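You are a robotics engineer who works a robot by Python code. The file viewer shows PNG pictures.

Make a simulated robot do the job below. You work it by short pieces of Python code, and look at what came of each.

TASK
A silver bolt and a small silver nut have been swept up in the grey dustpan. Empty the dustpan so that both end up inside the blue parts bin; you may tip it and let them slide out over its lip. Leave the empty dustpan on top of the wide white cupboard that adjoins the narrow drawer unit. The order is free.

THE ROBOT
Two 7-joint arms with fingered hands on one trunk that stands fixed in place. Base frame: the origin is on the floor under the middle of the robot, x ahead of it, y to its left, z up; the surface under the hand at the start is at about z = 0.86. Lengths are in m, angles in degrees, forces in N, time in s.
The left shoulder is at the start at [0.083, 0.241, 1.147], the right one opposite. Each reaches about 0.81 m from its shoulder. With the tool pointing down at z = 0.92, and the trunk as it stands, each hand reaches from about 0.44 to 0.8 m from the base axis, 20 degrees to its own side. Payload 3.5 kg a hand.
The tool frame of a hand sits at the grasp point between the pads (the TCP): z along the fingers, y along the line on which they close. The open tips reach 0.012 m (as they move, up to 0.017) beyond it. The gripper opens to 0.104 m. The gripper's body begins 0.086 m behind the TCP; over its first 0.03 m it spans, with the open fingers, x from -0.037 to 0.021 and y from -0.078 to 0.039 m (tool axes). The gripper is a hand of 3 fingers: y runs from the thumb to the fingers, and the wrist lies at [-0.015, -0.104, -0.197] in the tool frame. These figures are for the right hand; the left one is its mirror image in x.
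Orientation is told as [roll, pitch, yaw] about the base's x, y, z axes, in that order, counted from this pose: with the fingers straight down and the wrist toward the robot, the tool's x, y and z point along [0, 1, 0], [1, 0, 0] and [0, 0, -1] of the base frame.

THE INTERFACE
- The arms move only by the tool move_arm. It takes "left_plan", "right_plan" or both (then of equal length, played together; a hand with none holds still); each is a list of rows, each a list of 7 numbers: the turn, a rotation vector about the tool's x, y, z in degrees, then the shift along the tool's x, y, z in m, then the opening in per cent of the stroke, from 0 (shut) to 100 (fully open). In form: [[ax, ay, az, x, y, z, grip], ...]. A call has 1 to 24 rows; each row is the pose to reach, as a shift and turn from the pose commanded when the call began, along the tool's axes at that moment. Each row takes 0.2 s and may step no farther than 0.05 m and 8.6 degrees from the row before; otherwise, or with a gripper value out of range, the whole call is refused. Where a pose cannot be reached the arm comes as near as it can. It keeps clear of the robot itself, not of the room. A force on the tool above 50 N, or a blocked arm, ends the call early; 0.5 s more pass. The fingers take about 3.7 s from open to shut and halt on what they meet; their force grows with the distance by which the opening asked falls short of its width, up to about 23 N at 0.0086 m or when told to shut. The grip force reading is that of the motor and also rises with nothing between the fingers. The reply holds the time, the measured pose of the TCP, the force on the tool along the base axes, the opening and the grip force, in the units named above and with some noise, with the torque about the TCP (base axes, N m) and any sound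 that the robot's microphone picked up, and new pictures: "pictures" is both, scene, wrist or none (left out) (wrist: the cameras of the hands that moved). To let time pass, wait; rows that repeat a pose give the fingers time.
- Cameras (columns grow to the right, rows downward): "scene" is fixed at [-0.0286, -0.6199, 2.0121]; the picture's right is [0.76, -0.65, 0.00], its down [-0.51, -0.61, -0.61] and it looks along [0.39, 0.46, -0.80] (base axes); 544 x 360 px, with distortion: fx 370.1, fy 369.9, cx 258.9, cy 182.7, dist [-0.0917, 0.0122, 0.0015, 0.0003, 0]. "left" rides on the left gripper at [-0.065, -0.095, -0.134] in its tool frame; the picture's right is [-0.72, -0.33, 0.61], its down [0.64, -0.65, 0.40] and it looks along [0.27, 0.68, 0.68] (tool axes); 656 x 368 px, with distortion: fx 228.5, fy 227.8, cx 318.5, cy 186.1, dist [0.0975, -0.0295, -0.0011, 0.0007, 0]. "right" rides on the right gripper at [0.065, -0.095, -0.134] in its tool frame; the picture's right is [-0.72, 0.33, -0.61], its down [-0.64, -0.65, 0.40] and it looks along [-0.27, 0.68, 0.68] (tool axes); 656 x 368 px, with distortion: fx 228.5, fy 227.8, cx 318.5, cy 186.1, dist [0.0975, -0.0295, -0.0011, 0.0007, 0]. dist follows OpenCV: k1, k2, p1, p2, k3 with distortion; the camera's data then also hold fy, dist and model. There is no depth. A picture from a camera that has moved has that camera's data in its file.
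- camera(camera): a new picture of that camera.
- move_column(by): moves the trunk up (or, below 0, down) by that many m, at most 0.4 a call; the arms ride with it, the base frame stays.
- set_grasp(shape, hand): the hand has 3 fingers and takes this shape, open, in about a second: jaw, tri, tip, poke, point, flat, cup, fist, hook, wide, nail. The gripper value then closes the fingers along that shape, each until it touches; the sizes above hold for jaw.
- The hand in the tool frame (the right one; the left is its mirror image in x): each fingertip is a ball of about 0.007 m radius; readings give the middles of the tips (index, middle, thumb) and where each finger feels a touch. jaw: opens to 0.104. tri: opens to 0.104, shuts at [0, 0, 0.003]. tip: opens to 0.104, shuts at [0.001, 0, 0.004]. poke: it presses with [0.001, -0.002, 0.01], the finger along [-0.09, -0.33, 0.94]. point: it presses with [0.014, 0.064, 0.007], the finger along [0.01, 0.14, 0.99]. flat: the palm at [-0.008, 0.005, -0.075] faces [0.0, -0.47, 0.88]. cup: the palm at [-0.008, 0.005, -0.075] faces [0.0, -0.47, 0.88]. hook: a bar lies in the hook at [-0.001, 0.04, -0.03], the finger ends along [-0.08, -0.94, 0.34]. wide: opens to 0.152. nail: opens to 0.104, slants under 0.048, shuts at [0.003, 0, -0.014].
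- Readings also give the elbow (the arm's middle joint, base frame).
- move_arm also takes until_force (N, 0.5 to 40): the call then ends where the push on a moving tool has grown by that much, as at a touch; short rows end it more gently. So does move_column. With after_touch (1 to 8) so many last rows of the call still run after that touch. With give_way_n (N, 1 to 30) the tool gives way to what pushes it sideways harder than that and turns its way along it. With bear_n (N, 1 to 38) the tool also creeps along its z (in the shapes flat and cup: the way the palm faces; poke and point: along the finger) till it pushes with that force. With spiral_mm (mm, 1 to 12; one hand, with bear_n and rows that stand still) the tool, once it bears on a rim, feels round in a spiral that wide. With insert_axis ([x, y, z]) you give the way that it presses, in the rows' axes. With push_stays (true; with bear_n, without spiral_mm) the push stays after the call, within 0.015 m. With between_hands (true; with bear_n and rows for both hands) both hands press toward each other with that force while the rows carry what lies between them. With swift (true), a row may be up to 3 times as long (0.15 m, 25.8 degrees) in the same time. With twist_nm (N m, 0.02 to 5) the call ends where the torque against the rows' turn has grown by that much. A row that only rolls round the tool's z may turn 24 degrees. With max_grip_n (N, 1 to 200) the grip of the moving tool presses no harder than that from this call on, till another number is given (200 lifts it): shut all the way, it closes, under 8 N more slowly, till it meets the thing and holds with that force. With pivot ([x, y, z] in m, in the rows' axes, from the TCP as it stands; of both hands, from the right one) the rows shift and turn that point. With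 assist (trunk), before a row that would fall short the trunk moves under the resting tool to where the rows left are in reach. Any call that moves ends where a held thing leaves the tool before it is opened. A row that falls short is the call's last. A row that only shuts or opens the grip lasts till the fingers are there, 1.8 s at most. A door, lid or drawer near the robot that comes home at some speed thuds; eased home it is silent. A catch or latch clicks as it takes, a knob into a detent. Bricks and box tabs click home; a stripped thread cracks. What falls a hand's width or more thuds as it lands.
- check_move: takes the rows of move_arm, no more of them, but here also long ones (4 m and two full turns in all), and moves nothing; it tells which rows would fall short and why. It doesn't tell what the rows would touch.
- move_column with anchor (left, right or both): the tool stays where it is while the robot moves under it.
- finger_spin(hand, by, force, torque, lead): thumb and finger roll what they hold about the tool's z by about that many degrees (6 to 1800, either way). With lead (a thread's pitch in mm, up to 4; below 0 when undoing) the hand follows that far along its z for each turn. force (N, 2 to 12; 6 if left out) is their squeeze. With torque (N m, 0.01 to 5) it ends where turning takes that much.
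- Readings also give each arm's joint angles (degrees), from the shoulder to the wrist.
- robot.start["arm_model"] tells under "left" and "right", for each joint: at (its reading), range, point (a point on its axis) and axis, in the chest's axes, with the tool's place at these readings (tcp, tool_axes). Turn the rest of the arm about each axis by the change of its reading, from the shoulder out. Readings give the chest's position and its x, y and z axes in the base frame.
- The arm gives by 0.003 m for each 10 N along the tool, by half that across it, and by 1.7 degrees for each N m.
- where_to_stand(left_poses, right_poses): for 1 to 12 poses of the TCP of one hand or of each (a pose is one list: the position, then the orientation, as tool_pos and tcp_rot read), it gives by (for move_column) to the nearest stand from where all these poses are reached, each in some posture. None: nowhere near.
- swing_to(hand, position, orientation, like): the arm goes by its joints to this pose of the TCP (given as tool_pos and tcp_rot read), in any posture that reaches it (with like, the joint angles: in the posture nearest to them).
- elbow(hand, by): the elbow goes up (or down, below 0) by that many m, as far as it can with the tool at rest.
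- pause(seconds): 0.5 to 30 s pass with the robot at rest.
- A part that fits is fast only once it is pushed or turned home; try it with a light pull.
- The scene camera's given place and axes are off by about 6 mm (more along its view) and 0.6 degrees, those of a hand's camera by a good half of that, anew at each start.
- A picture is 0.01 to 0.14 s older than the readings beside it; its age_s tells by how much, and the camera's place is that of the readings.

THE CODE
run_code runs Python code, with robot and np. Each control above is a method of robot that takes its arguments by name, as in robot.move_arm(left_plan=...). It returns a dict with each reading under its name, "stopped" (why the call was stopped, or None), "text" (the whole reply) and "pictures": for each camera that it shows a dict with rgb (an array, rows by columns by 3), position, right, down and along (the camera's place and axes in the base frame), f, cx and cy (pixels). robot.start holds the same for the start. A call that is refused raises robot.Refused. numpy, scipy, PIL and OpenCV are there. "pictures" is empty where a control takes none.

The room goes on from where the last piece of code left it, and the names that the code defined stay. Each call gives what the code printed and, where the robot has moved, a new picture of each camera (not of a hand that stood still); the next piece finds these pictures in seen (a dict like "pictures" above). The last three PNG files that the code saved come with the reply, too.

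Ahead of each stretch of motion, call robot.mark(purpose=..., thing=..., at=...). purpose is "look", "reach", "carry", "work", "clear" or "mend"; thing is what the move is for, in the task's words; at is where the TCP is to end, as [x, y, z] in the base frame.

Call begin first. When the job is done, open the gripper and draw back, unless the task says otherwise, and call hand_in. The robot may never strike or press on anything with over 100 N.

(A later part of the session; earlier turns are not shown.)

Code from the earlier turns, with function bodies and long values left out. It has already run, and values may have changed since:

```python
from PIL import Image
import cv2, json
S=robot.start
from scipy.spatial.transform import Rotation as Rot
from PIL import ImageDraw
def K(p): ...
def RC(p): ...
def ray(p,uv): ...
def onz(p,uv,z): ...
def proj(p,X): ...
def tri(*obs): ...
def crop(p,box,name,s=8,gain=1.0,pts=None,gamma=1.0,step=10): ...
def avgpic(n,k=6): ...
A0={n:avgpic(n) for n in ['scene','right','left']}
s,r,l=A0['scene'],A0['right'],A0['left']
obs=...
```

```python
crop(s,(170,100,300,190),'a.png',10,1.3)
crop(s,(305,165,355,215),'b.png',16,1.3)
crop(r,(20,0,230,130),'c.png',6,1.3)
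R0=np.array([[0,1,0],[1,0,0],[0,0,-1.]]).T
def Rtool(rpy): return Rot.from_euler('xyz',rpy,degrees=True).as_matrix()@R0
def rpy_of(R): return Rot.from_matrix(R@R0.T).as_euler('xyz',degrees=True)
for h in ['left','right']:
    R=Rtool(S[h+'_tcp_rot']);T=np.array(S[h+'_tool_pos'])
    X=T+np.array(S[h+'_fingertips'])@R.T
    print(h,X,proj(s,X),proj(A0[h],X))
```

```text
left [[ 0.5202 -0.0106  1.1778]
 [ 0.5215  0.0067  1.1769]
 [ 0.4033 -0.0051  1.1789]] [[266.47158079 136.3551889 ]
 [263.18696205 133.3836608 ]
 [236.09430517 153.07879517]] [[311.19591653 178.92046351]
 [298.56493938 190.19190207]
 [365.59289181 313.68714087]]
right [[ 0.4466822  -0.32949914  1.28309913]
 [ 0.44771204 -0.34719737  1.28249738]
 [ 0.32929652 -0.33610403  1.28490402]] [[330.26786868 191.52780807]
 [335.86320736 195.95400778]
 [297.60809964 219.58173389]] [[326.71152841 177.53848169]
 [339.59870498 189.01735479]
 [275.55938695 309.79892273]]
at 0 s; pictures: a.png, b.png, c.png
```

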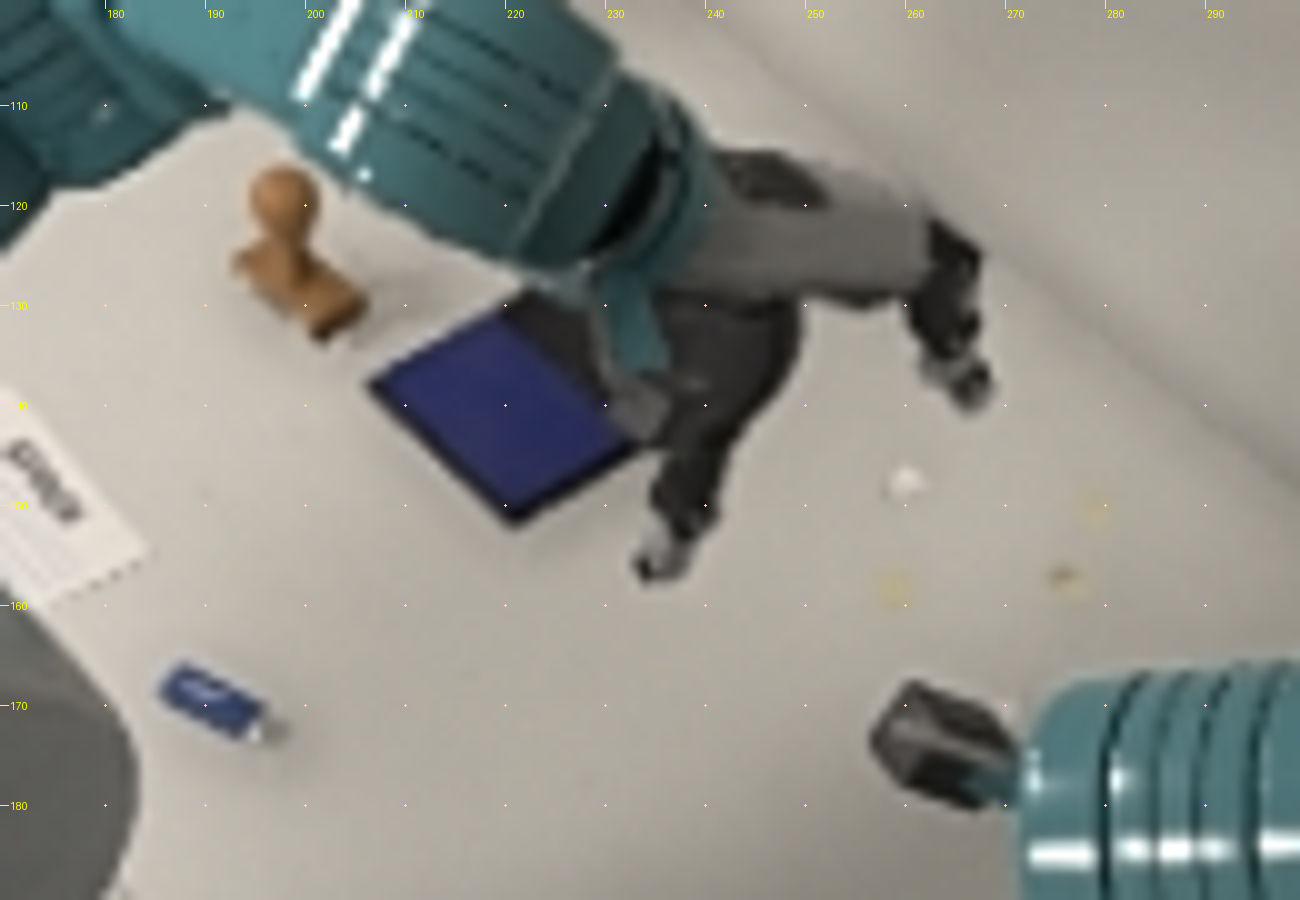

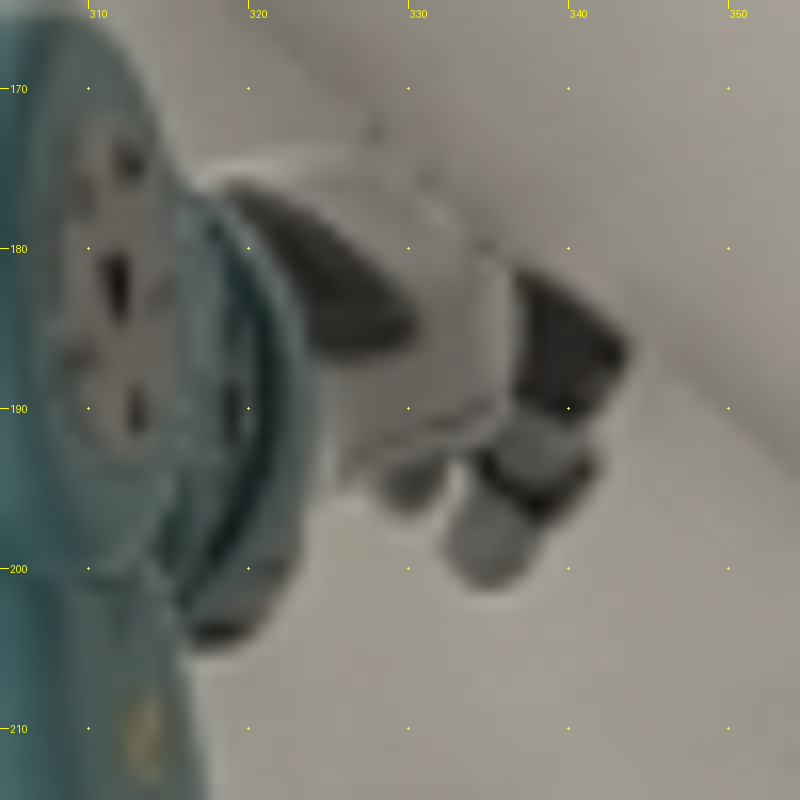

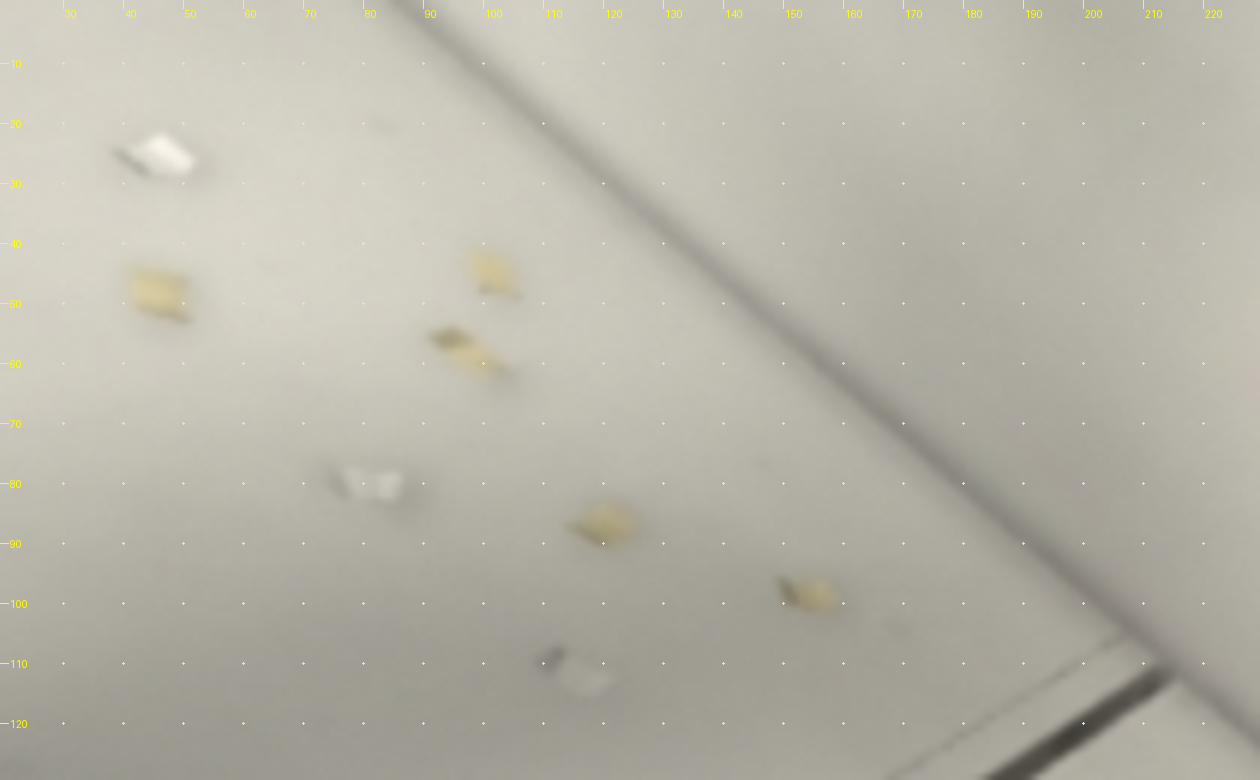

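```python
crop(l,(200,150,420,368),'a.png',6,1.4)
crop(r,(250,140,380,340),'b.png',6,1.3)
crop(s,(60,30,330,360),'c.png',4,1.4,step=20)
```

```text
at 0 s; pictures: a.png, b.png, c.png
```

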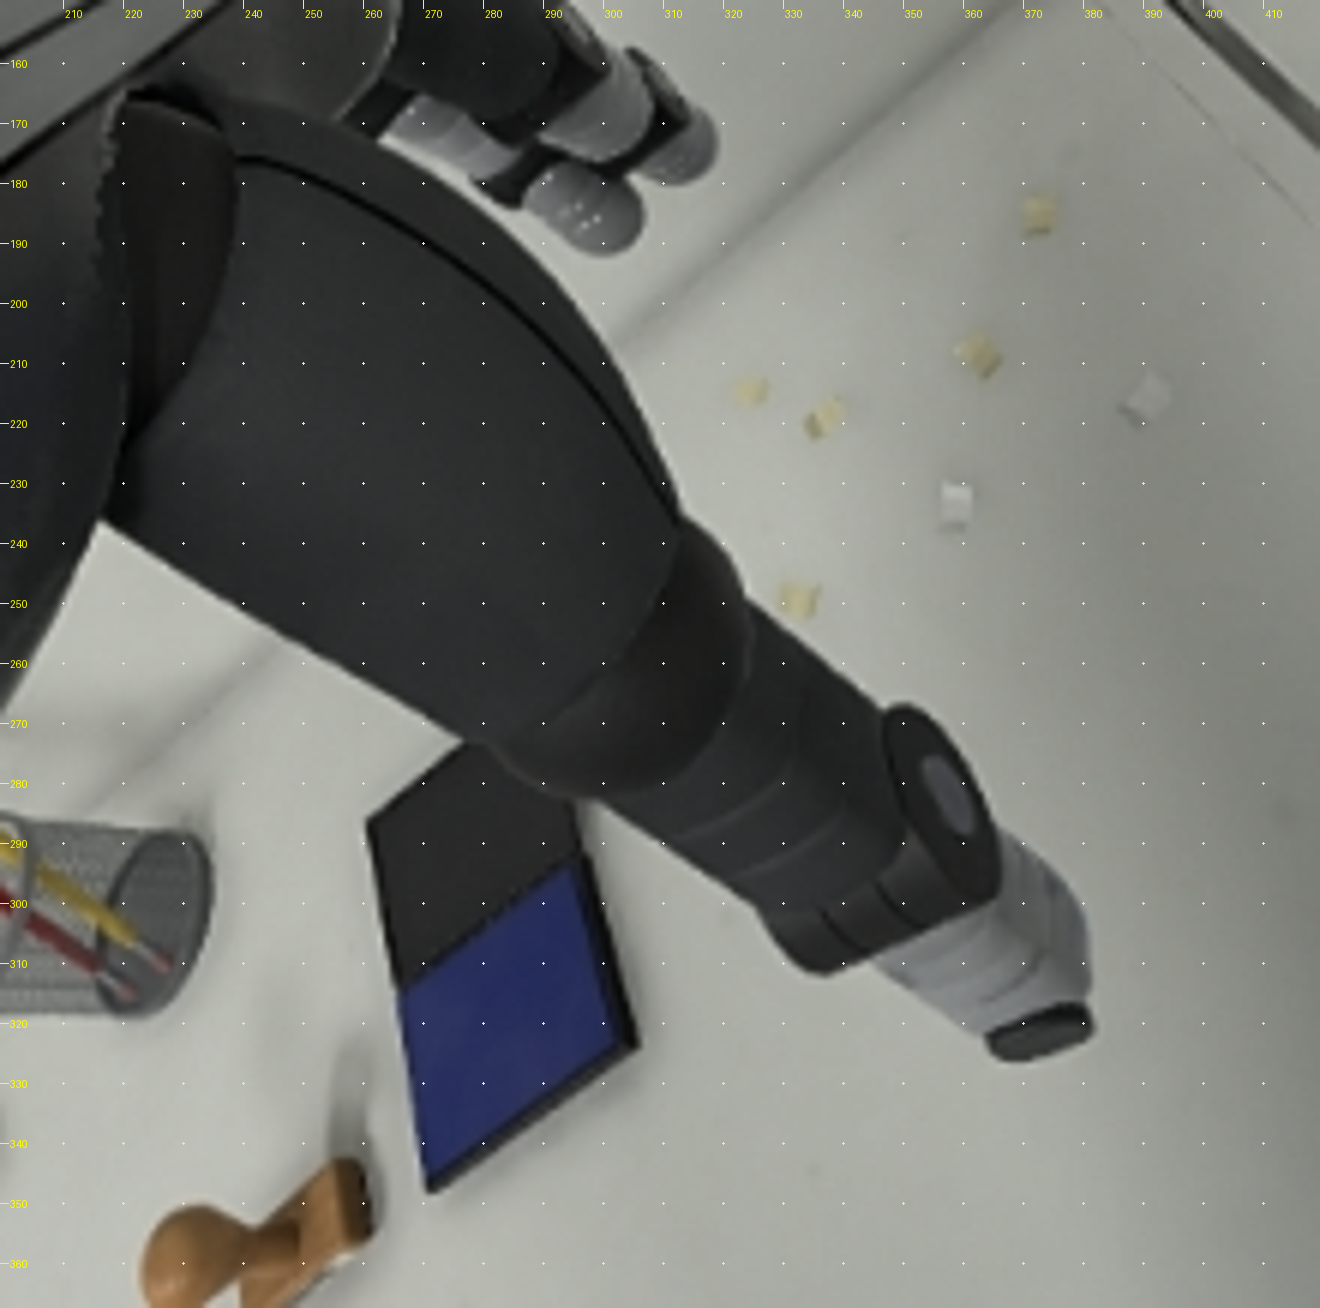

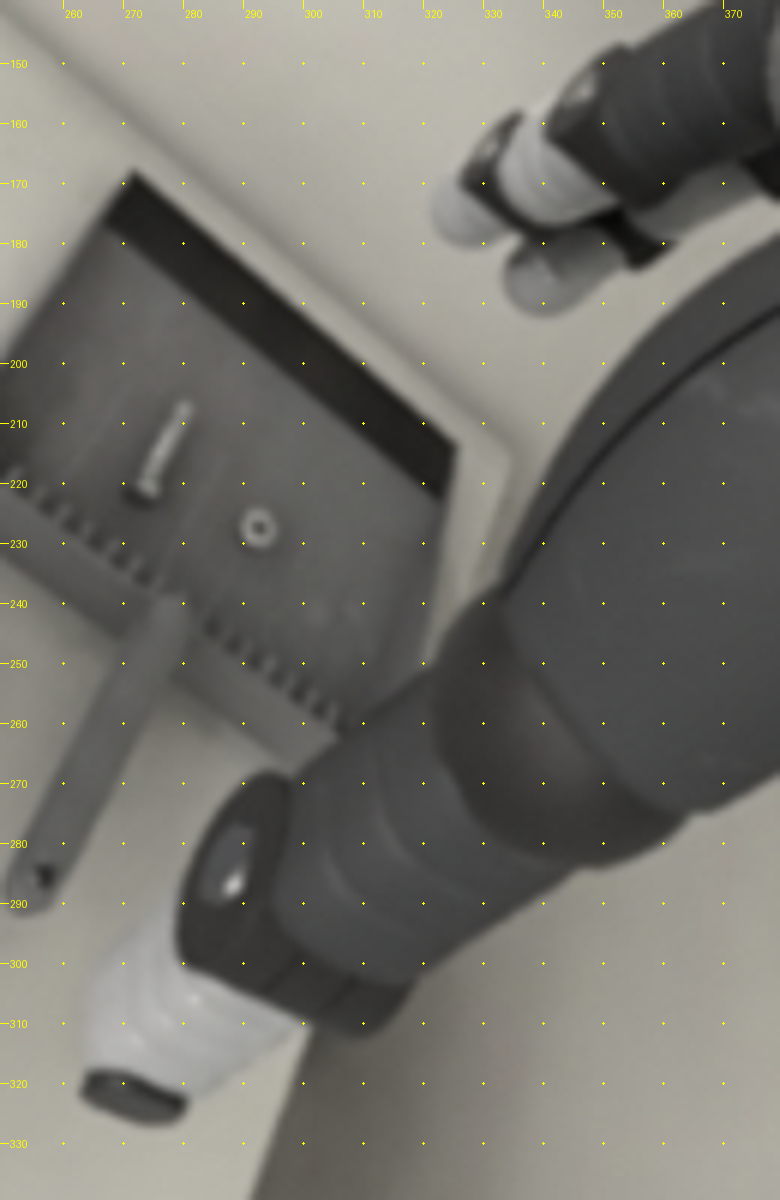

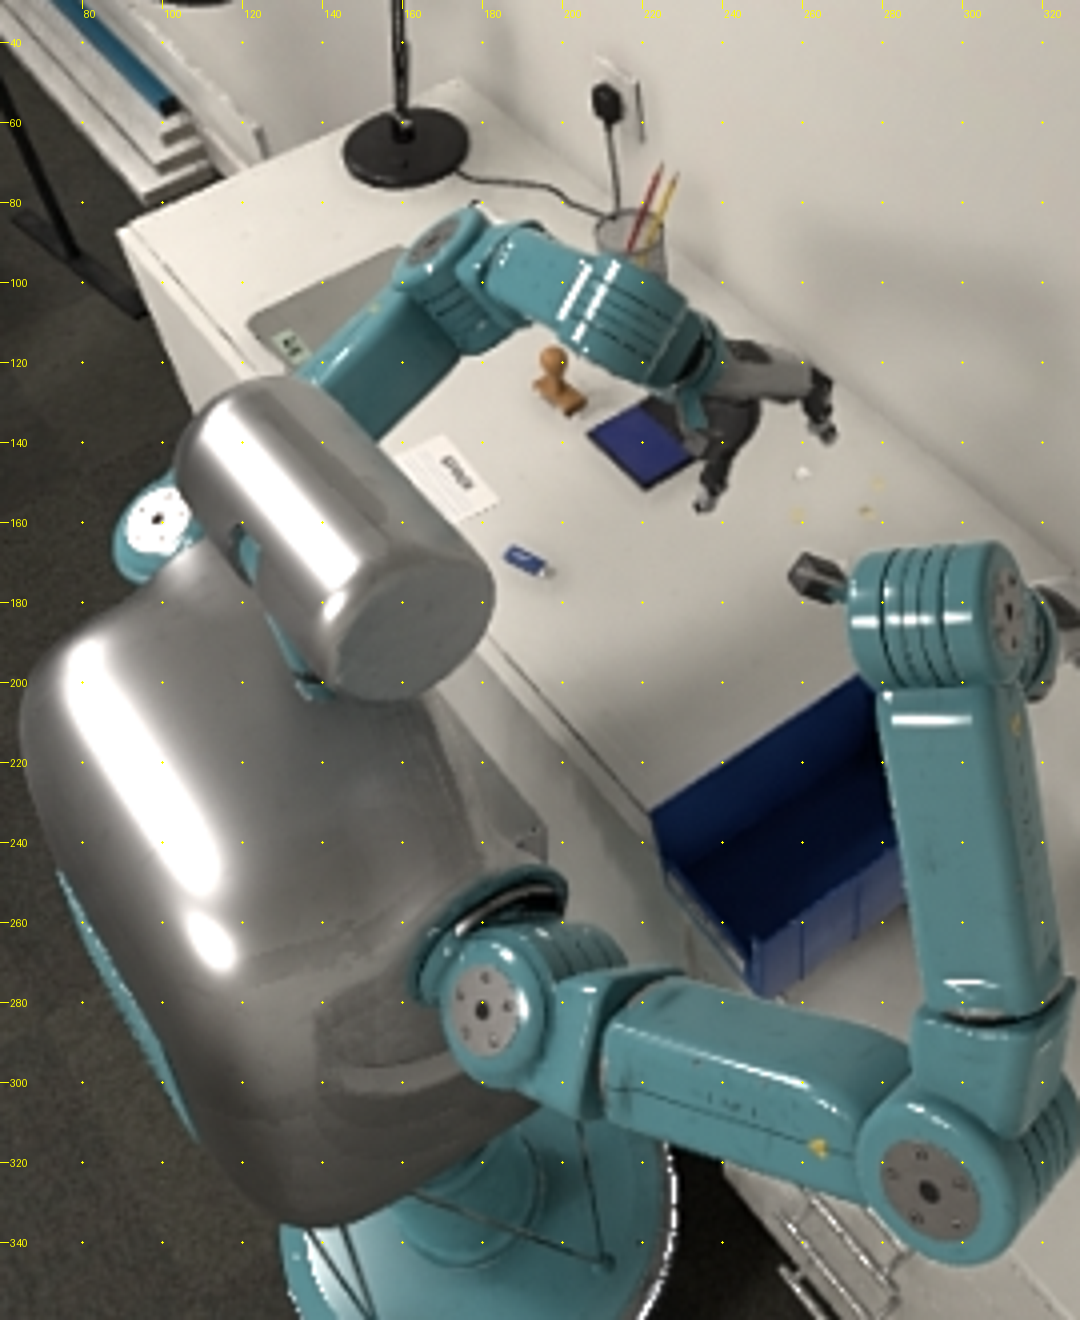

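```python
from scipy.optimize import least_squares
O={
'lipL':{'s':(372,214.5),'r':(271.7,167.5),'l':(475.3,67.6)},
'lipR':{'s':(425.3,259),'r':(326,213.5)},
'backTopL':{'s':(335.5,241.3),'r':(239.5,212.8),'l':(594.3,88.3)},
'backBotL':{'s':(332.7,247.8),'r':(231.2,219),'l':(589.5,110.3)},
'nut':{'s':(382,262.6),'r':(292.6,227.4),'l':(632.8,10.7)},
'bolttip':{'s':(373.8,245.3),'r':(280.5,207),'l':(573,39)},
'hole':{'s':(339.2,286.5),'r':(256.6,285.6)},
'hend':{'s':(336.3,289.8),'r':(252.5,291.5)},
'hroot':{'s':(362.7,264.8),'r':(278.6,239)},
'unitBackR':{'s':(437.3,263.3),'r':(335.5,215)},
'sc1':{'s':(260,147.7),'r':(46,25.3)},
'sc2':{'s':(258.8,158.3),'r':(46,48.5),'l':(332.8,249.5)},
'sc3':{'s':(279,150.5),'r':(101.5,45),'l':(324.7,214.5)},
'sc4':{'s':(276,157.6),'r':(97.3,58),'l':(336.8,219)},
'sc5':{'r':(81,80.3),'l':(358.7,233.5)},
'sc6':{'r':(120,87),'l':(362.6,209)},
'sc7':{'r':(154,98.7),'l':(372.7,185.3)},
'sc8':{'r':(115.3,111.5),'l':(390.3,216)},
'gap':{'r':(214.5,111.3),'l':(383.7,137.3)},
'binFL':{'s':(274,198),'r':(113.8,141.5),'l':(463.5,206)},
'binFR':{'r':(195,199.5),'l':(596,124)},
'pad1':{'s':(221,152.5),'l':(306.3,324)},
'pad2':{'s':(205.8,138),'l':(270.6,348.5)},
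}
tips={h:np.array(S[h+'_tool_pos'])+np.array(S[h+'_fingertips'])@Rtool(S[h+'_tcp_rot']).T for h in['left','right']}
known=[('s',tips['right'][1],(335.1,198.3)),('s',tips['right'][0],(329.9,194)),('s',tips['left'][0],(266.5,138.3)),('s',tips['left'][2],(235.5,155.5)),
('r',tips['right'][0],(327.8,174.5)),('r',tips['right'][1],(339.8,185.7)),('l',tips['left'][0],(312.5,173.7)),('l',tips['left'][1],(300.2,185.3))]
C0={'s':s,'r':r,'l':l}
def adj(p,d):
    q=dict(p);R=RC(p);q['position']=np.array(p['position'])+R@d[:3];R2=R@Rot.from_rotvec(d[3:]).as_matrix()
    q['right'],q['down'],q['along']=R2.T;return q
names=list(O)
X0=np.array([tri(*[(C0[c],uv) for c,uv in O[n].items()])[0] for n in names])
def res(x):
    D={c:x[i*6:i*6+6] for i,c in enumerate('srl')};C={c:adj(C0[c],D[c]) for c in D};X=dict(zip(names,x[18:].reshape(-1,3)))
    e=[]
    for n in names:
        for c,uv in O[n].items(): e+=list((proj(C[c],X[n])[0]-uv)/.6)
    for c,P,uv in known: e+=list((proj(C[c],P)[0]-uv)/(0.8 if c=='s' else 2.))
    for c in D:
        k=1 if c=='s' else .6
        e+=list(D[c][:3]/(.005*k))+list(D[c][3:]/np.radians(.45*k))
    e+=[(X['lipL'][2]-X['lipR'][2])/.001,(X['lipL'][2]-X['backBotL'][2])/.002,(X['unitBackR'][2]-X['lipR'][2])/.002]
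    for i in range(2,9): e.append((X[f'sc{i}'][2]-X['sc4'][2])/.002)
    return np.array(e)
sol=least_squares(res,np.r_[np.zeros(18),X0.ravel()],x_scale=.01)
D={c:sol.x[i*6:i*6+6] for i,c in enumerate('srl')};print(sol.cost)
for c in D: print(c,D[c][:3].round(4),np.degrees(D[c][3:]).round(2))
XX=dict(zip(names,sol.x[18:].reshape(-1,3)))
for n in names: print(n,XX[n].round(4))
sa,ra,la=[adj(C0[c],D[c]) for c in 'srl']
def ortho(p,z,xr,yr,name,res=0.001,gain=1.4,polys=()):
    xs=np.arange(xr[1],xr[0],-res);ys=np.arange(yr[1],yr[0],-res)
    G=np.array([[x,y,z] for x in xs for y in ys]);uv=proj(p,G).reshape(len(xs),len(ys),2).astype('float32')
    c=((G-p['position'])@RC(p));bad=((c[:,2]<=0)|(np.hypot(c[:,0],c[:,1])>1.75*c[:,2])).reshape(len(xs),len(ys))
    a=cv2.remap(np.clip(p['rgb']*gain,0,255).astype('uint8'),uv[...,0],uv[...,1],cv2.INTER_CUBIC);a[bad]=0
    im=Image.fromarray(a);d=ImageDraw.Draw(im)
    for x in np.arange(np.ceil(xr[0]*20)/20,xr[1],.05):
        d.text((0,(xr[1]-x)/res-5),f'{x:.2f}',fill='red')
        for y in np.arange(np.ceil(yr[0]*20)/20,yr[1],.05):
            u,v=(yr[1]-y)/res,(xr[1]-x)/res;d.ellipse([u-1,v-1,u+1,v+1],fill='red');d.text((u-12,0),f'{y:.2f}',fill='red')
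    for pl in polys: d.line([((yr[1]-q[1])/res,(xr[1]-q[0])/res) for q in pl],fill='lime')
    im.save(name)
ortho(sa,.86,(.2,.9),(-.7,.8),'a.png')
ortho(ra,.86,(.2,.9),(-.7,.3),'b.png')
ortho(la,.86,(.2,.9),(-.6,.8),'c.png')
```

```text
19.323128470966054
s [0.0034 0.0012 0.0012] [ 0.47 -0.1  -0.15]
r [-0.0009  0.0019  0.0018] [-0.36  0.23  0.15]
l [-0.0006  0.0044 -0.0015] [-0.14  0.01 -0.14]
lipL [ 0.7706 -0.3272  0.8651]
lipR [ 0.7708 -0.5663  0.8651]
backTopL [ 0.5588 -0.328   0.9115]
backBotL [ 0.5573 -0.3267  0.8653]
nut [ 0.6388 -0.4766  0.8761]
bolttip [ 0.6691 -0.4154  0.8736]
hole [ 0.4443 -0.4467  0.9249]
hend [ 0.4328 -0.4471  0.9184]
hroot [ 0.5644 -0.4443  0.9111]
unitBackR [ 0.7915 -0.6033  0.865 ]
sc1 [0.6618 0.1886 0.878 ]
sc2 [0.6257 0.1528 0.8674]
sc3 [0.7204 0.1333 0.8673]
sc4 [0.6848 0.1092 0.8674]
sc5 [0.6169 0.0773 0.8672]
sc6 [0.6616 0.0395 0.8671]
sc7 [ 0.6948 -0.0112  0.8675]
sc8 [ 0.6055 -0.0019  0.8675]
gap [ 0.7957 -0.1048  0.8621]
binFL [ 0.4916 -0.0998  0.9892]
binFR [ 0.488  -0.2441  0.9901]
pad1 [0.5106 0.2526 0.904 ]
pad2 [0.517  0.3701 0.8914]
at 0 s; pictures: a.png, b.png, c.png
```

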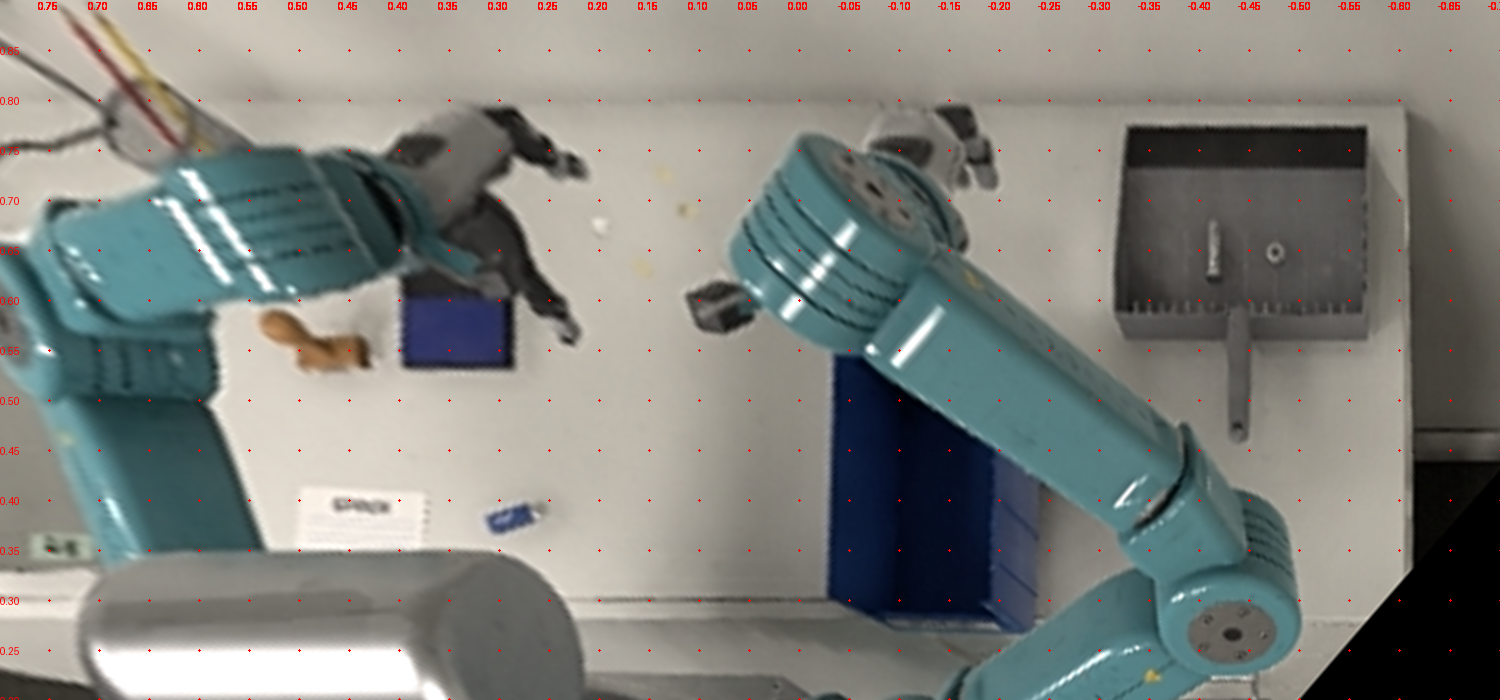

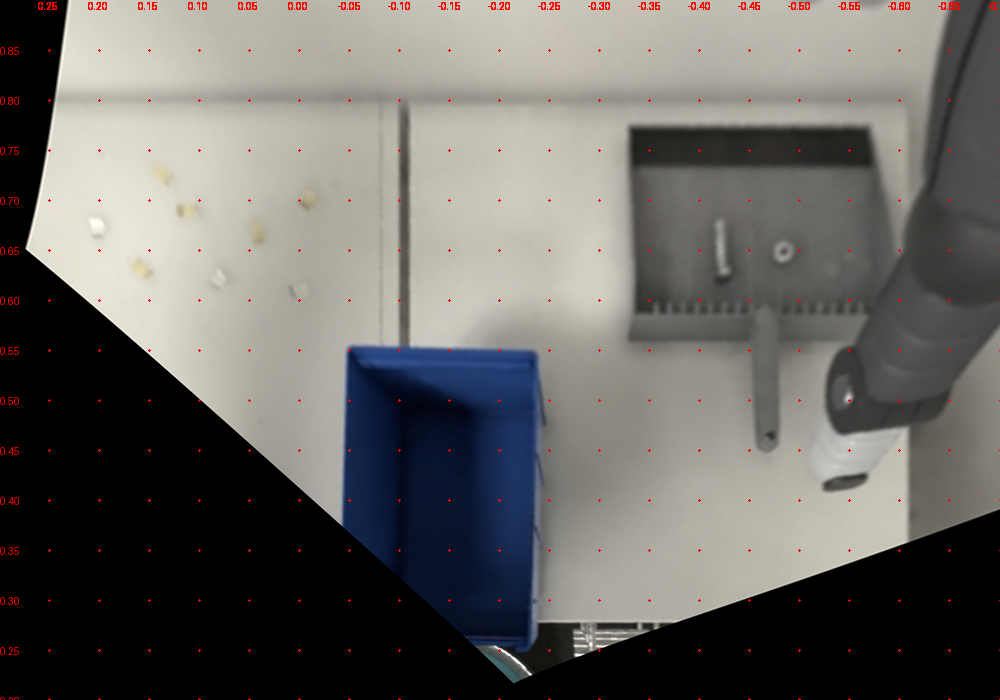

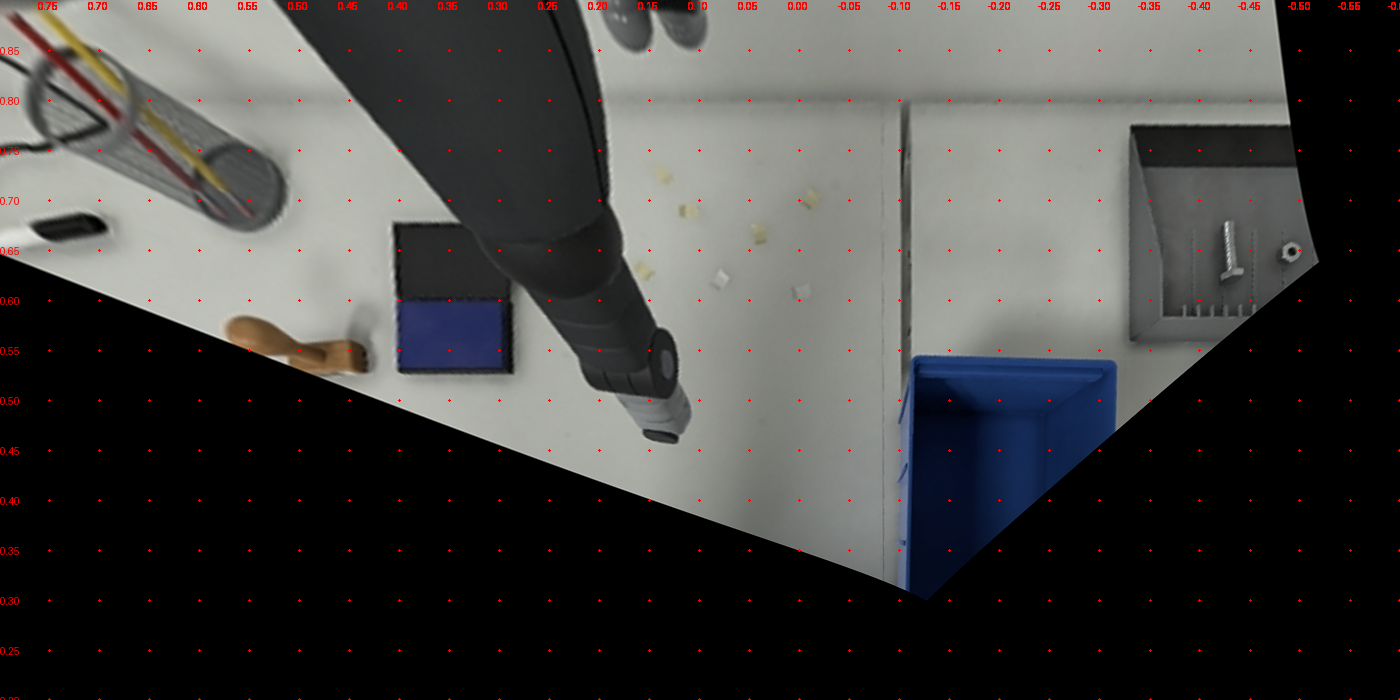

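```python
print('bin near L',onz(sa,(222,233),.989),'near R',onz(sa,(248,264),.989),onz(ra,(28,343),.989))
print('front top R',tri((sa,(247.5,274.5)),(ra,(41,341))))
print('usb',onz(sa,(197.5,173),.868),onz(sa,(185.5,168.5),.868),'pad',onz(sa,(221,152.5),.865),onz(la,(306.3,324),.865))
def Rz(a): return Rot.from_euler('z',a,degrees=True).as_matrix()
def Ry(a): return Rot.from_euler('y',a,degrees=True).as_matrix()
def Rx(a): return Rot.from_euler('x',a,degrees=True).as_matrix()
Rg=Rtool([0,0,-90]);G=np.array([.535,-.446,.905]);lip=np.array([.236,0,-.04])
def pourpose(psi,th,L):
    Rp=Rz(psi)@Ry(th);return np.array(L)-Rp@lip,Rp@Rg
def pl(T,R): return [*np.round(T,4).tolist(),*np.round(rpy_of(R),2).tolist()]
poses={'grasp':(G,Rg),'pre':(G+[0,0,.1],Rg),'lift':(G+[-.03,0,.16],Rg),'p0':pourpose(89,0,[.385,-.2,1.01]),'p25':pourpose(89,25,[.385,-.2,1.005]),'p45':pourpose(89,45,[.385,-.2,1.005]),
'over':(np.array([.54,.012,1.06]),Rz(135)@Rg),'place':(np.array([.54,.012,.905]),Rz(135)@Rg)}
for k,v in poses.items(): print(k,pl(*v),robot.where_to_stand(right_poses=[pl(*v)])['text'])
print(robot.where_to_stand(right_poses=[pl(*v) for v in poses.values()]))
AM=S['arm_model']
def fk(h,q,chest):
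    m=AM[h];R=np.eye(3);t=np.zeros(3);pts=[]
    for a,p,q0,qq in zip(m['axis'],m['point'],m['at'],q):
        a=np.array(a);a=a/np.linalg.norm(a);p=np.array(p);pts.append(R@p+t)
        Rj=Rot.from_rotvec(a*np.radians(qq-q0)).as_matrix();t=t+R@(p-Rj@p);R=R@Rj
    cp,cR=chest
    return cp+cR@(R@np.array(m['tcp'])+t),cR@R@np.array(m['tool_axes']).T,cp+np.array(pts)@cR.T
def chest_of(o): return np.array(o['chest position']),np.array(o['chest axes']).T
print(fk('right',S['right_joint angles'],chest_of(S)))
```

```text
bin near L [ 0.26584003 -0.09553306  0.989     ] near R [ 0.26145179 -0.2312385   0.989     ] [ 0.25926431 -0.22968141  0.989     ]
front top R (array([ 0.2593, -0.2304,  0.914 ]), [[0.4, 0.1], [-1.4, 0.3]])
usb [0.38983522 0.25086124 0.868     ] [0.36591496 0.30195121 0.868     ] pad [0.52929985 0.28160132 0.865     ] [0.52455125 0.28323126 0.865     ]
grasp [0.535, -0.446, 0.905, 0.0, 0.0, -90.0] by: 0.0
pre [0.535, -0.446, 1.005, 0.0, 0.0, -90.0] by: 0.0
lift [0.505, -0.446, 1.065, 0.0, 0.0, -90.0] by: 0.0
p0 [0.3809, -0.436, 1.05, 0.0, 0.0, -1.0] by: 0.0
p25 [0.3816, -0.397, 1.141, -25.0, 0.0, -1.0] by: 0.0
p45 [0.3826, -0.3386, 1.2002, -45.0, 0.0, -1.0] by: 0.0
over [0.54, 0.012, 1.06, 0.0, 0.0, 45.0] by: 0.1
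place [0.54, 0.012, 0.905, 0.0, 0.0, 45.0] by: 0.0
{'stopped': None, 'text': 'by: 0.1', 'by': 0.1, 'pictures': {}}
(array([ 0.38835246, -0.33720878,  1.28661255]), array([[-2.71222781e-03,  9.99991678e-01, -8.64800801e-04],
       [ 9.99996068e-01,  2.72577972e-03, -1.53902789e-03],
       [-1.59934170e-03, -8.68574435e-04, -9.99993277e-01]]), array([[ 0.083188  , -0.1738    ,  1.146982  ],
       [ 0.083188  , -0.2408    ,  1.146982  ],
       [ 0.11329626, -0.32159288,  1.17453952],
       [ 0.19392867, -0.49797128,  1.26268616],
       [ 0.23075777, -0.46660892,  1.34284591],
       [ 0.28412706, -0.3523028 ,  1.48399303],
       [ 0.31718638, -0.35221339,  1.4399774 ]]))
at 0 s; pictures: scene
```

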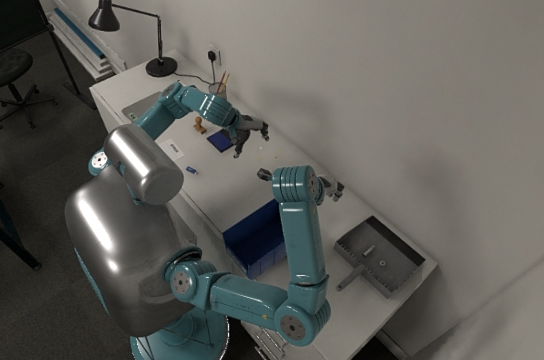

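```python
def rodr(a,t):
    Kx=np.array([[0,-a[2],a[1]],[a[2],0,-a[0]],[-a[1],a[0],0]]);return np.eye(3)+np.sin(t)*Kx+(1-np.cos(t))*Kx@Kx
MM={h:dict(ax=[np.array(a)/np.linalg.norm(a) for a in AM[h]['axis']],pt=np.array(AM[h]['point']),at=np.array(AM[h]['at']),rg=np.array(AM[h]['range']),tcp=np.array(AM[h]['tcp']),ta=np.array(AM[h]['tool_axes']).T) for h in AM}
def fk(h,q,chest):
    m=MM[h];R=np.eye(3);t=np.zeros(3);pts=[]
    for a,p,q0,qq in zip(m['ax'],m['pt'],m['at'],q):
        pts.append(R@p+t);Rj=rodr(a,np.radians(qq-q0));t=t+R@(p-Rj@p);R=R@Rj
    cp,cR=chest
    return cp+cR@(R@m['tcp']+t),cR@R@m['ta'],cp+np.array(pts)@cR.T
def ik(h,T,R,q0,chest,wc=0.002,wl=0.004):
    rg=MM[h]['rg'];mid=rg.mean(1);hw=(rg[:,1]-rg[:,0])/2
    def f(q):
        t,Rr,_=fk(h,q,chest);E=Rr@R.T
        return np.r_[t-T,0.2*Rot.from_matrix(E).as_rotvec(),wl*((q-mid)/hw)**4,wc*np.radians(q-q0)]
    so=least_squares(f,np.clip(q0,rg[:,0]+.1,rg[:,1]-.1),bounds=(rg[:,0],rg[:,1]),max_nfev=60)
    return so.x,np.linalg.norm(so.fun[:6])
ch0=chest_of(S)
for dz in [0,.1,.16,.22]:
    ch=(ch0[0]+[0,0,dz],ch0[1]);q=np.array(S['right_joint angles']);print('dz',dz)
    for k in ['pre','grasp','lift','p0','p25','p45','over','place']:
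        q,e=ik('right',*poses[k],q,ch);p=fk('right',q,ch)[2]
        print(' ',k,q.round(0),round(e,4),'elbow',p[3].round(2),'wrist',p[5].round(2))
```

```text
dz 0
  pre [ 124.   54. -114.   90.   72. -105.  119.] 0.0001 elbow [ 0.27 -0.47  1.22] wrist [ 0.52 -0.34  1.2 ]
  grasp [ 110.   54. -113.   90.   66.  -97.  126.] 0.0001 elbow [ 0.28 -0.47  1.17] wrist [ 0.52 -0.34  1.1 ]
  lift [ 138.   55. -121.   95.   79. -109.  118.] 0.0001 elbow [ 0.24 -0.47  1.25] wrist [ 0.49 -0.34  1.26]
  p0 [128. 104. -90. 129.  85. -82.  26.] 0.0001 elbow [ 0.04 -0.54  1.12] wrist [ 0.28 -0.45  1.25]
  p25 [ 138.   81.  -85.  134.   80. -109.   37.] 0.0002 elbow [ 0.14 -0.53  1.2 ] wrist [ 0.28 -0.33  1.33]
  p45 [ 161.   54. -107.  133.   85. -115.   46.] 0.0002 elbow [ 0.19 -0.47  1.32] wrist [ 0.28 -0.21  1.35]
  over [115.  22. -89.  93.  87. -63.  30.] 0.0 elbow [ 0.36 -0.33  1.22] wrist [ 0.48 -0.07  1.26]
  place [ 96.  23. -92.  96.  65. -55.  36.] 0.0 elbow [ 0.37 -0.33  1.12] wrist [ 0.48 -0.07  1.1 ]
dz 0.1
  pre [ 106.   55. -106.   90.   63. -100.  125.] 0.0001 elbow [ 0.28 -0.47  1.26] wrist [ 0.52 -0.34  1.2 ]
  grasp [  91.   52. -104.   84.   56.  -91.  129.] 0.0 elbow [ 0.29 -0.46  1.21] wrist [ 0.52 -0.34  1.1 ]
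  lift [ 120.   59. -113.   99.   69. -105.  125.] 0.0001 elbow [ 0.25 -0.49  1.3 ] wrist [ 0.49 -0.34  1.26]
  p0 [111. 110. -98. 133.  72. -60.  29.] 0.0001 elbow [ 0.01 -0.53  1.23] wrist [ 0.28 -0.45  1.25]
  p25 [116.  88. -84. 144.  66. -98.  42.] 0.0053 elbow [ 0.12 -0.54  1.26] wrist [ 0.28 -0.33  1.33]
  p45 [ 149.   56. -113.  144.   75. -112.   60.] 0.0065 elbow [ 0.22 -0.48  1.38] wrist [ 0.29 -0.21  1.35]
  over [105.  23. -94.  97.  74. -55.  36.] 0.0 elbow [ 0.37 -0.33  1.27] wrist [ 0.48 -0.07  1.26]
  place [ 83.  21. -95.  90.  53. -47.  36.] 0.0 elbow [ 0.36 -0.32  1.16] wrist [ 0.48 -0.07  1.1 ]
dz 0.16
  pre [  95.   54. -102.   87.   57.  -96.  127.] 0.0001 elbow [ 0.28 -0.47  1.28] wrist [ 0.52 -0.34  1.2 ]
  grasp [ 80.  48. -98.  76.  50. -86. 129.] 0.0 elbow [ 0.29 -0.45  1.23] wrist [ 0.52 -0.34  1.1 ]
  lift [ 106.   60. -106.   99.   62. -102.  128.] 0.0001 elbow [ 0.26 -0.49  1.32] wrist [ 0.49 -0.34  1.26]
  p0 [ 92. 108. -97. 132.  60. -45.  37.] 0.0001 elbow [ 0.02 -0.54  1.31] wrist [ 0.28 -0.45  1.25]
  p25 [100.  90. -82. 144.  55. -90.  46.] 0.015 elbow [ 0.11 -0.54  1.31] wrist [ 0.3  -0.33  1.33]
  p45 [ 140.   53. -119.  144.   67. -111.   68.] 0.0203 elbow [ 0.25 -0.47  1.43] wrist [ 0.31 -0.2   1.36]
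  over [ 99.  22. -98.  96.  66. -51.  38.] 0.0001 elbow [ 0.37 -0.33  1.3 ] wrist [ 0.48 -0.07  1.26]
  place [ 77.  18. -96.  82.  48. -42.  35.] 0.0 elbow [ 0.35 -0.31  1.19] wrist [ 0.48 -0.07  1.1 ]
dz 0.22
  pre [ 84.  51. -97.  81.  52. -91. 128.] 0.0001 elbow [ 0.29 -0.46  1.3 ] wrist [ 0.52 -0.34  1.2 ]
  grasp [ 70.  42. -92.  65.  45. -81. 128.] 0.0 elbow [ 0.29 -0.42  1.24] wrist [ 0.52 -0.34  1.1 ]
  lift [ 92.  59. -99.  96.  55. -99. 130.] 0.0001 elbow [ 0.26 -0.48  1.34] wrist [ 0.49 -0.34  1.26]
  p0 [ 72. 102. -93. 128.  42. -34.  53.] 0.0001 elbow [ 0.05 -0.54  1.38] wrist [ 0.28 -0.45  1.25]
  p25 [ 81.  89. -80. 144.  41. -83.  52.] 0.014 elbow [ 0.11 -0.54  1.36] wrist [ 0.3  -0.33  1.33]
  p45 [ 127.   50. -123.  144.   56. -111.   76.] 0.0237 elbow [ 0.28 -0.46  1.45] wrist [ 0.31 -0.2   1.35]
  over [  92.   21. -100.   93.   58.  -47.   39.] 0.0001 elbow [ 0.37 -0.32  1.32] wrist [ 0.48 -0.07  1.26]
  place [ 70.  15. -96.  72.  45. -35.  31.] 0.0 elbow [ 0.34 -0.29  1.21] wrist [ 0.48 -0.07  1.1 ]
at 0 s; pictures: none, as the robot has not moved
```

```python
def cur(o,h='right'): return np.array(o[h+'_tool_pos']),Rtool(o[h+'_tcp_rot'])
def rows(base,ps):
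    T0,Rb=base
    return [[*np.degrees(Rot.from_matrix(Rb.T@R).as_rotvec()).tolist(),*(Rb.T@(np.array(T)-T0)).tolist(),float(g)] for T,R,g in ps]
cR=cur(S);cL=cur(S,'left')
seq=['pre','grasp','lift','p0','p25','p45','p25']
print(robot.check_move(right_plan=rows(cR,[(*poses[k],30) for k in seq]))['text'])
Lp=(np.array([.45,.32,1.2]),Rtool([0,0,0]))
seq2=seq+['over','place']
print(robot.check_move(right_plan=rows(cR,[(*poses[k],30) for k in seq2]),left_plan=rows(cL,[(*cL,100)]*6+[(*Lp,100)]*3))['text'])
```

```text
every row is in reach
right fingertips at the last pose, as now bent (base frame): [[0.439, -0.395, 1.136], [0.44, -0.41, 1.142], [0.322, -0.398, 1.139]]
every row is in reach
left fingertips at the last pose, as now bent (base frame): [[0.508, 0.315, 1.197], [0.509, 0.332, 1.196], [0.391, 0.321, 1.198]]
right fingertips at the last pose, as now bent (base frame): [[0.577, 0.056, 0.902], [0.59, 0.045, 0.901], [0.498, -0.031, 0.903]]
at 0 s; pictures: scene
```

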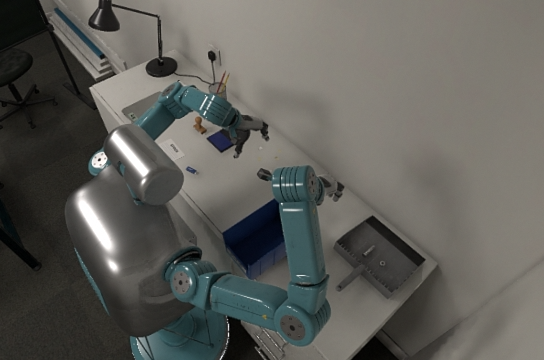

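```python
from scipy.spatial.transform import Slerp
def sm(t): return t*t*(3-2*t)
def slerp(Ra,Rb,u): return Ra@Rot.from_rotvec(u*Rot.from_matrix(Ra.T@Rb).as_rotvec()).as_matrix()
def line(a,b,n,g0,g1,ease=sm):
    return [(a[0]+(b[0]-a[0])*ease(i/n),slerp(a[1],b[1],ease(i/n)),g0+(g1-g0)*i/n) for i in range(1,n+1)]
def show(o,h='right'):
    print(o['stopped'],{k:v for k,v in o.items() if k.startswith(h) or k in('time','chest position') or 'sound' in k})
pre=(np.array([.532,-.446,.965]),Rg)
plan=rows(cR,line(cR,pre,17,100,50))
print(robot.check_move(right_plan=plan)['text'])
robot.mark(purpose='reach',thing='grey dustpan',at=[.535,-.446,.905])
o=robot.move_arm(right_plan=plan);print(o['text']);cR=pre;o1=o
A1={n:avgpic(n) for n in ['scene','right','left']}
crop(A1['right'],(0,0,656,368),'a.png',3,1.3,step=20)
crop(A1['scene'],(200,130,450,330),'b.png',5,1.3)
```

```text
every row is in reach
right fingertips at the last pose, as now bent (base frame): [[0.538, -0.505, 0.962], [0.521, -0.506, 0.961], [0.532, -0.388, 0.963]]
time: 3.9
left_tool_pos: [0.4623, -0.0045, 1.181]
left_tcp_rot: [0.0, 0.0, 0.0]
left_force: [-0.4, 0.6, 0.1]
left_torque: [-0.02, -0.02, -0.02]
left_gripper_width: 0.1034
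left_grip_force: 0.0
left_shape: jaw
left_fingertips: [[-0.0062, 0.0578, 0.0031], [0.0111, 0.0591, 0.004], [-0.0007, -0.0591, 0.002]]
left_joint angles: [117.0, 8.4, -63.0, 97.6, 71.6, -115.1, 80.3]
left_elbow: [0.3713, 0.2579, 1.2493]
right_tool_pos: [0.5321, -0.4475, 0.9636]
right_tcp_rot: [0.0, -0.2, -90.3]
right_force: [-0.1, -0.3, 0.8]
right_torque: [0.01, 0.02, -0.02]
right_gripper_width: 0.0515
right_grip_force: 0.1
right_shape: jaw
right_fingertips: [[0.0061, 0.0331, 0.0038], [-0.0098, 0.0333, 0.0039], [0.0001, -0.0335, 0.0033]]
right_joint angles: [108.2, 56.4, -99.1, 91.3, 63.0, -108.0, 120.2]
right_elbow: [0.2735, -0.4764, 1.1727]
right joints allow a turn about the tool's z of: [80.0, -200.0]
trunk travel left (down, up): [-0.245, 0.509]
chest position: [0.0622, -0.0, 1.1514]
chest axes: [[0.9846, 0.0, -0.175], [0.0, 1.0, 0.0], [0.175, 0.0, 0.9846]]
at 4 s; pictures: scene, right, a.png, b.png
```

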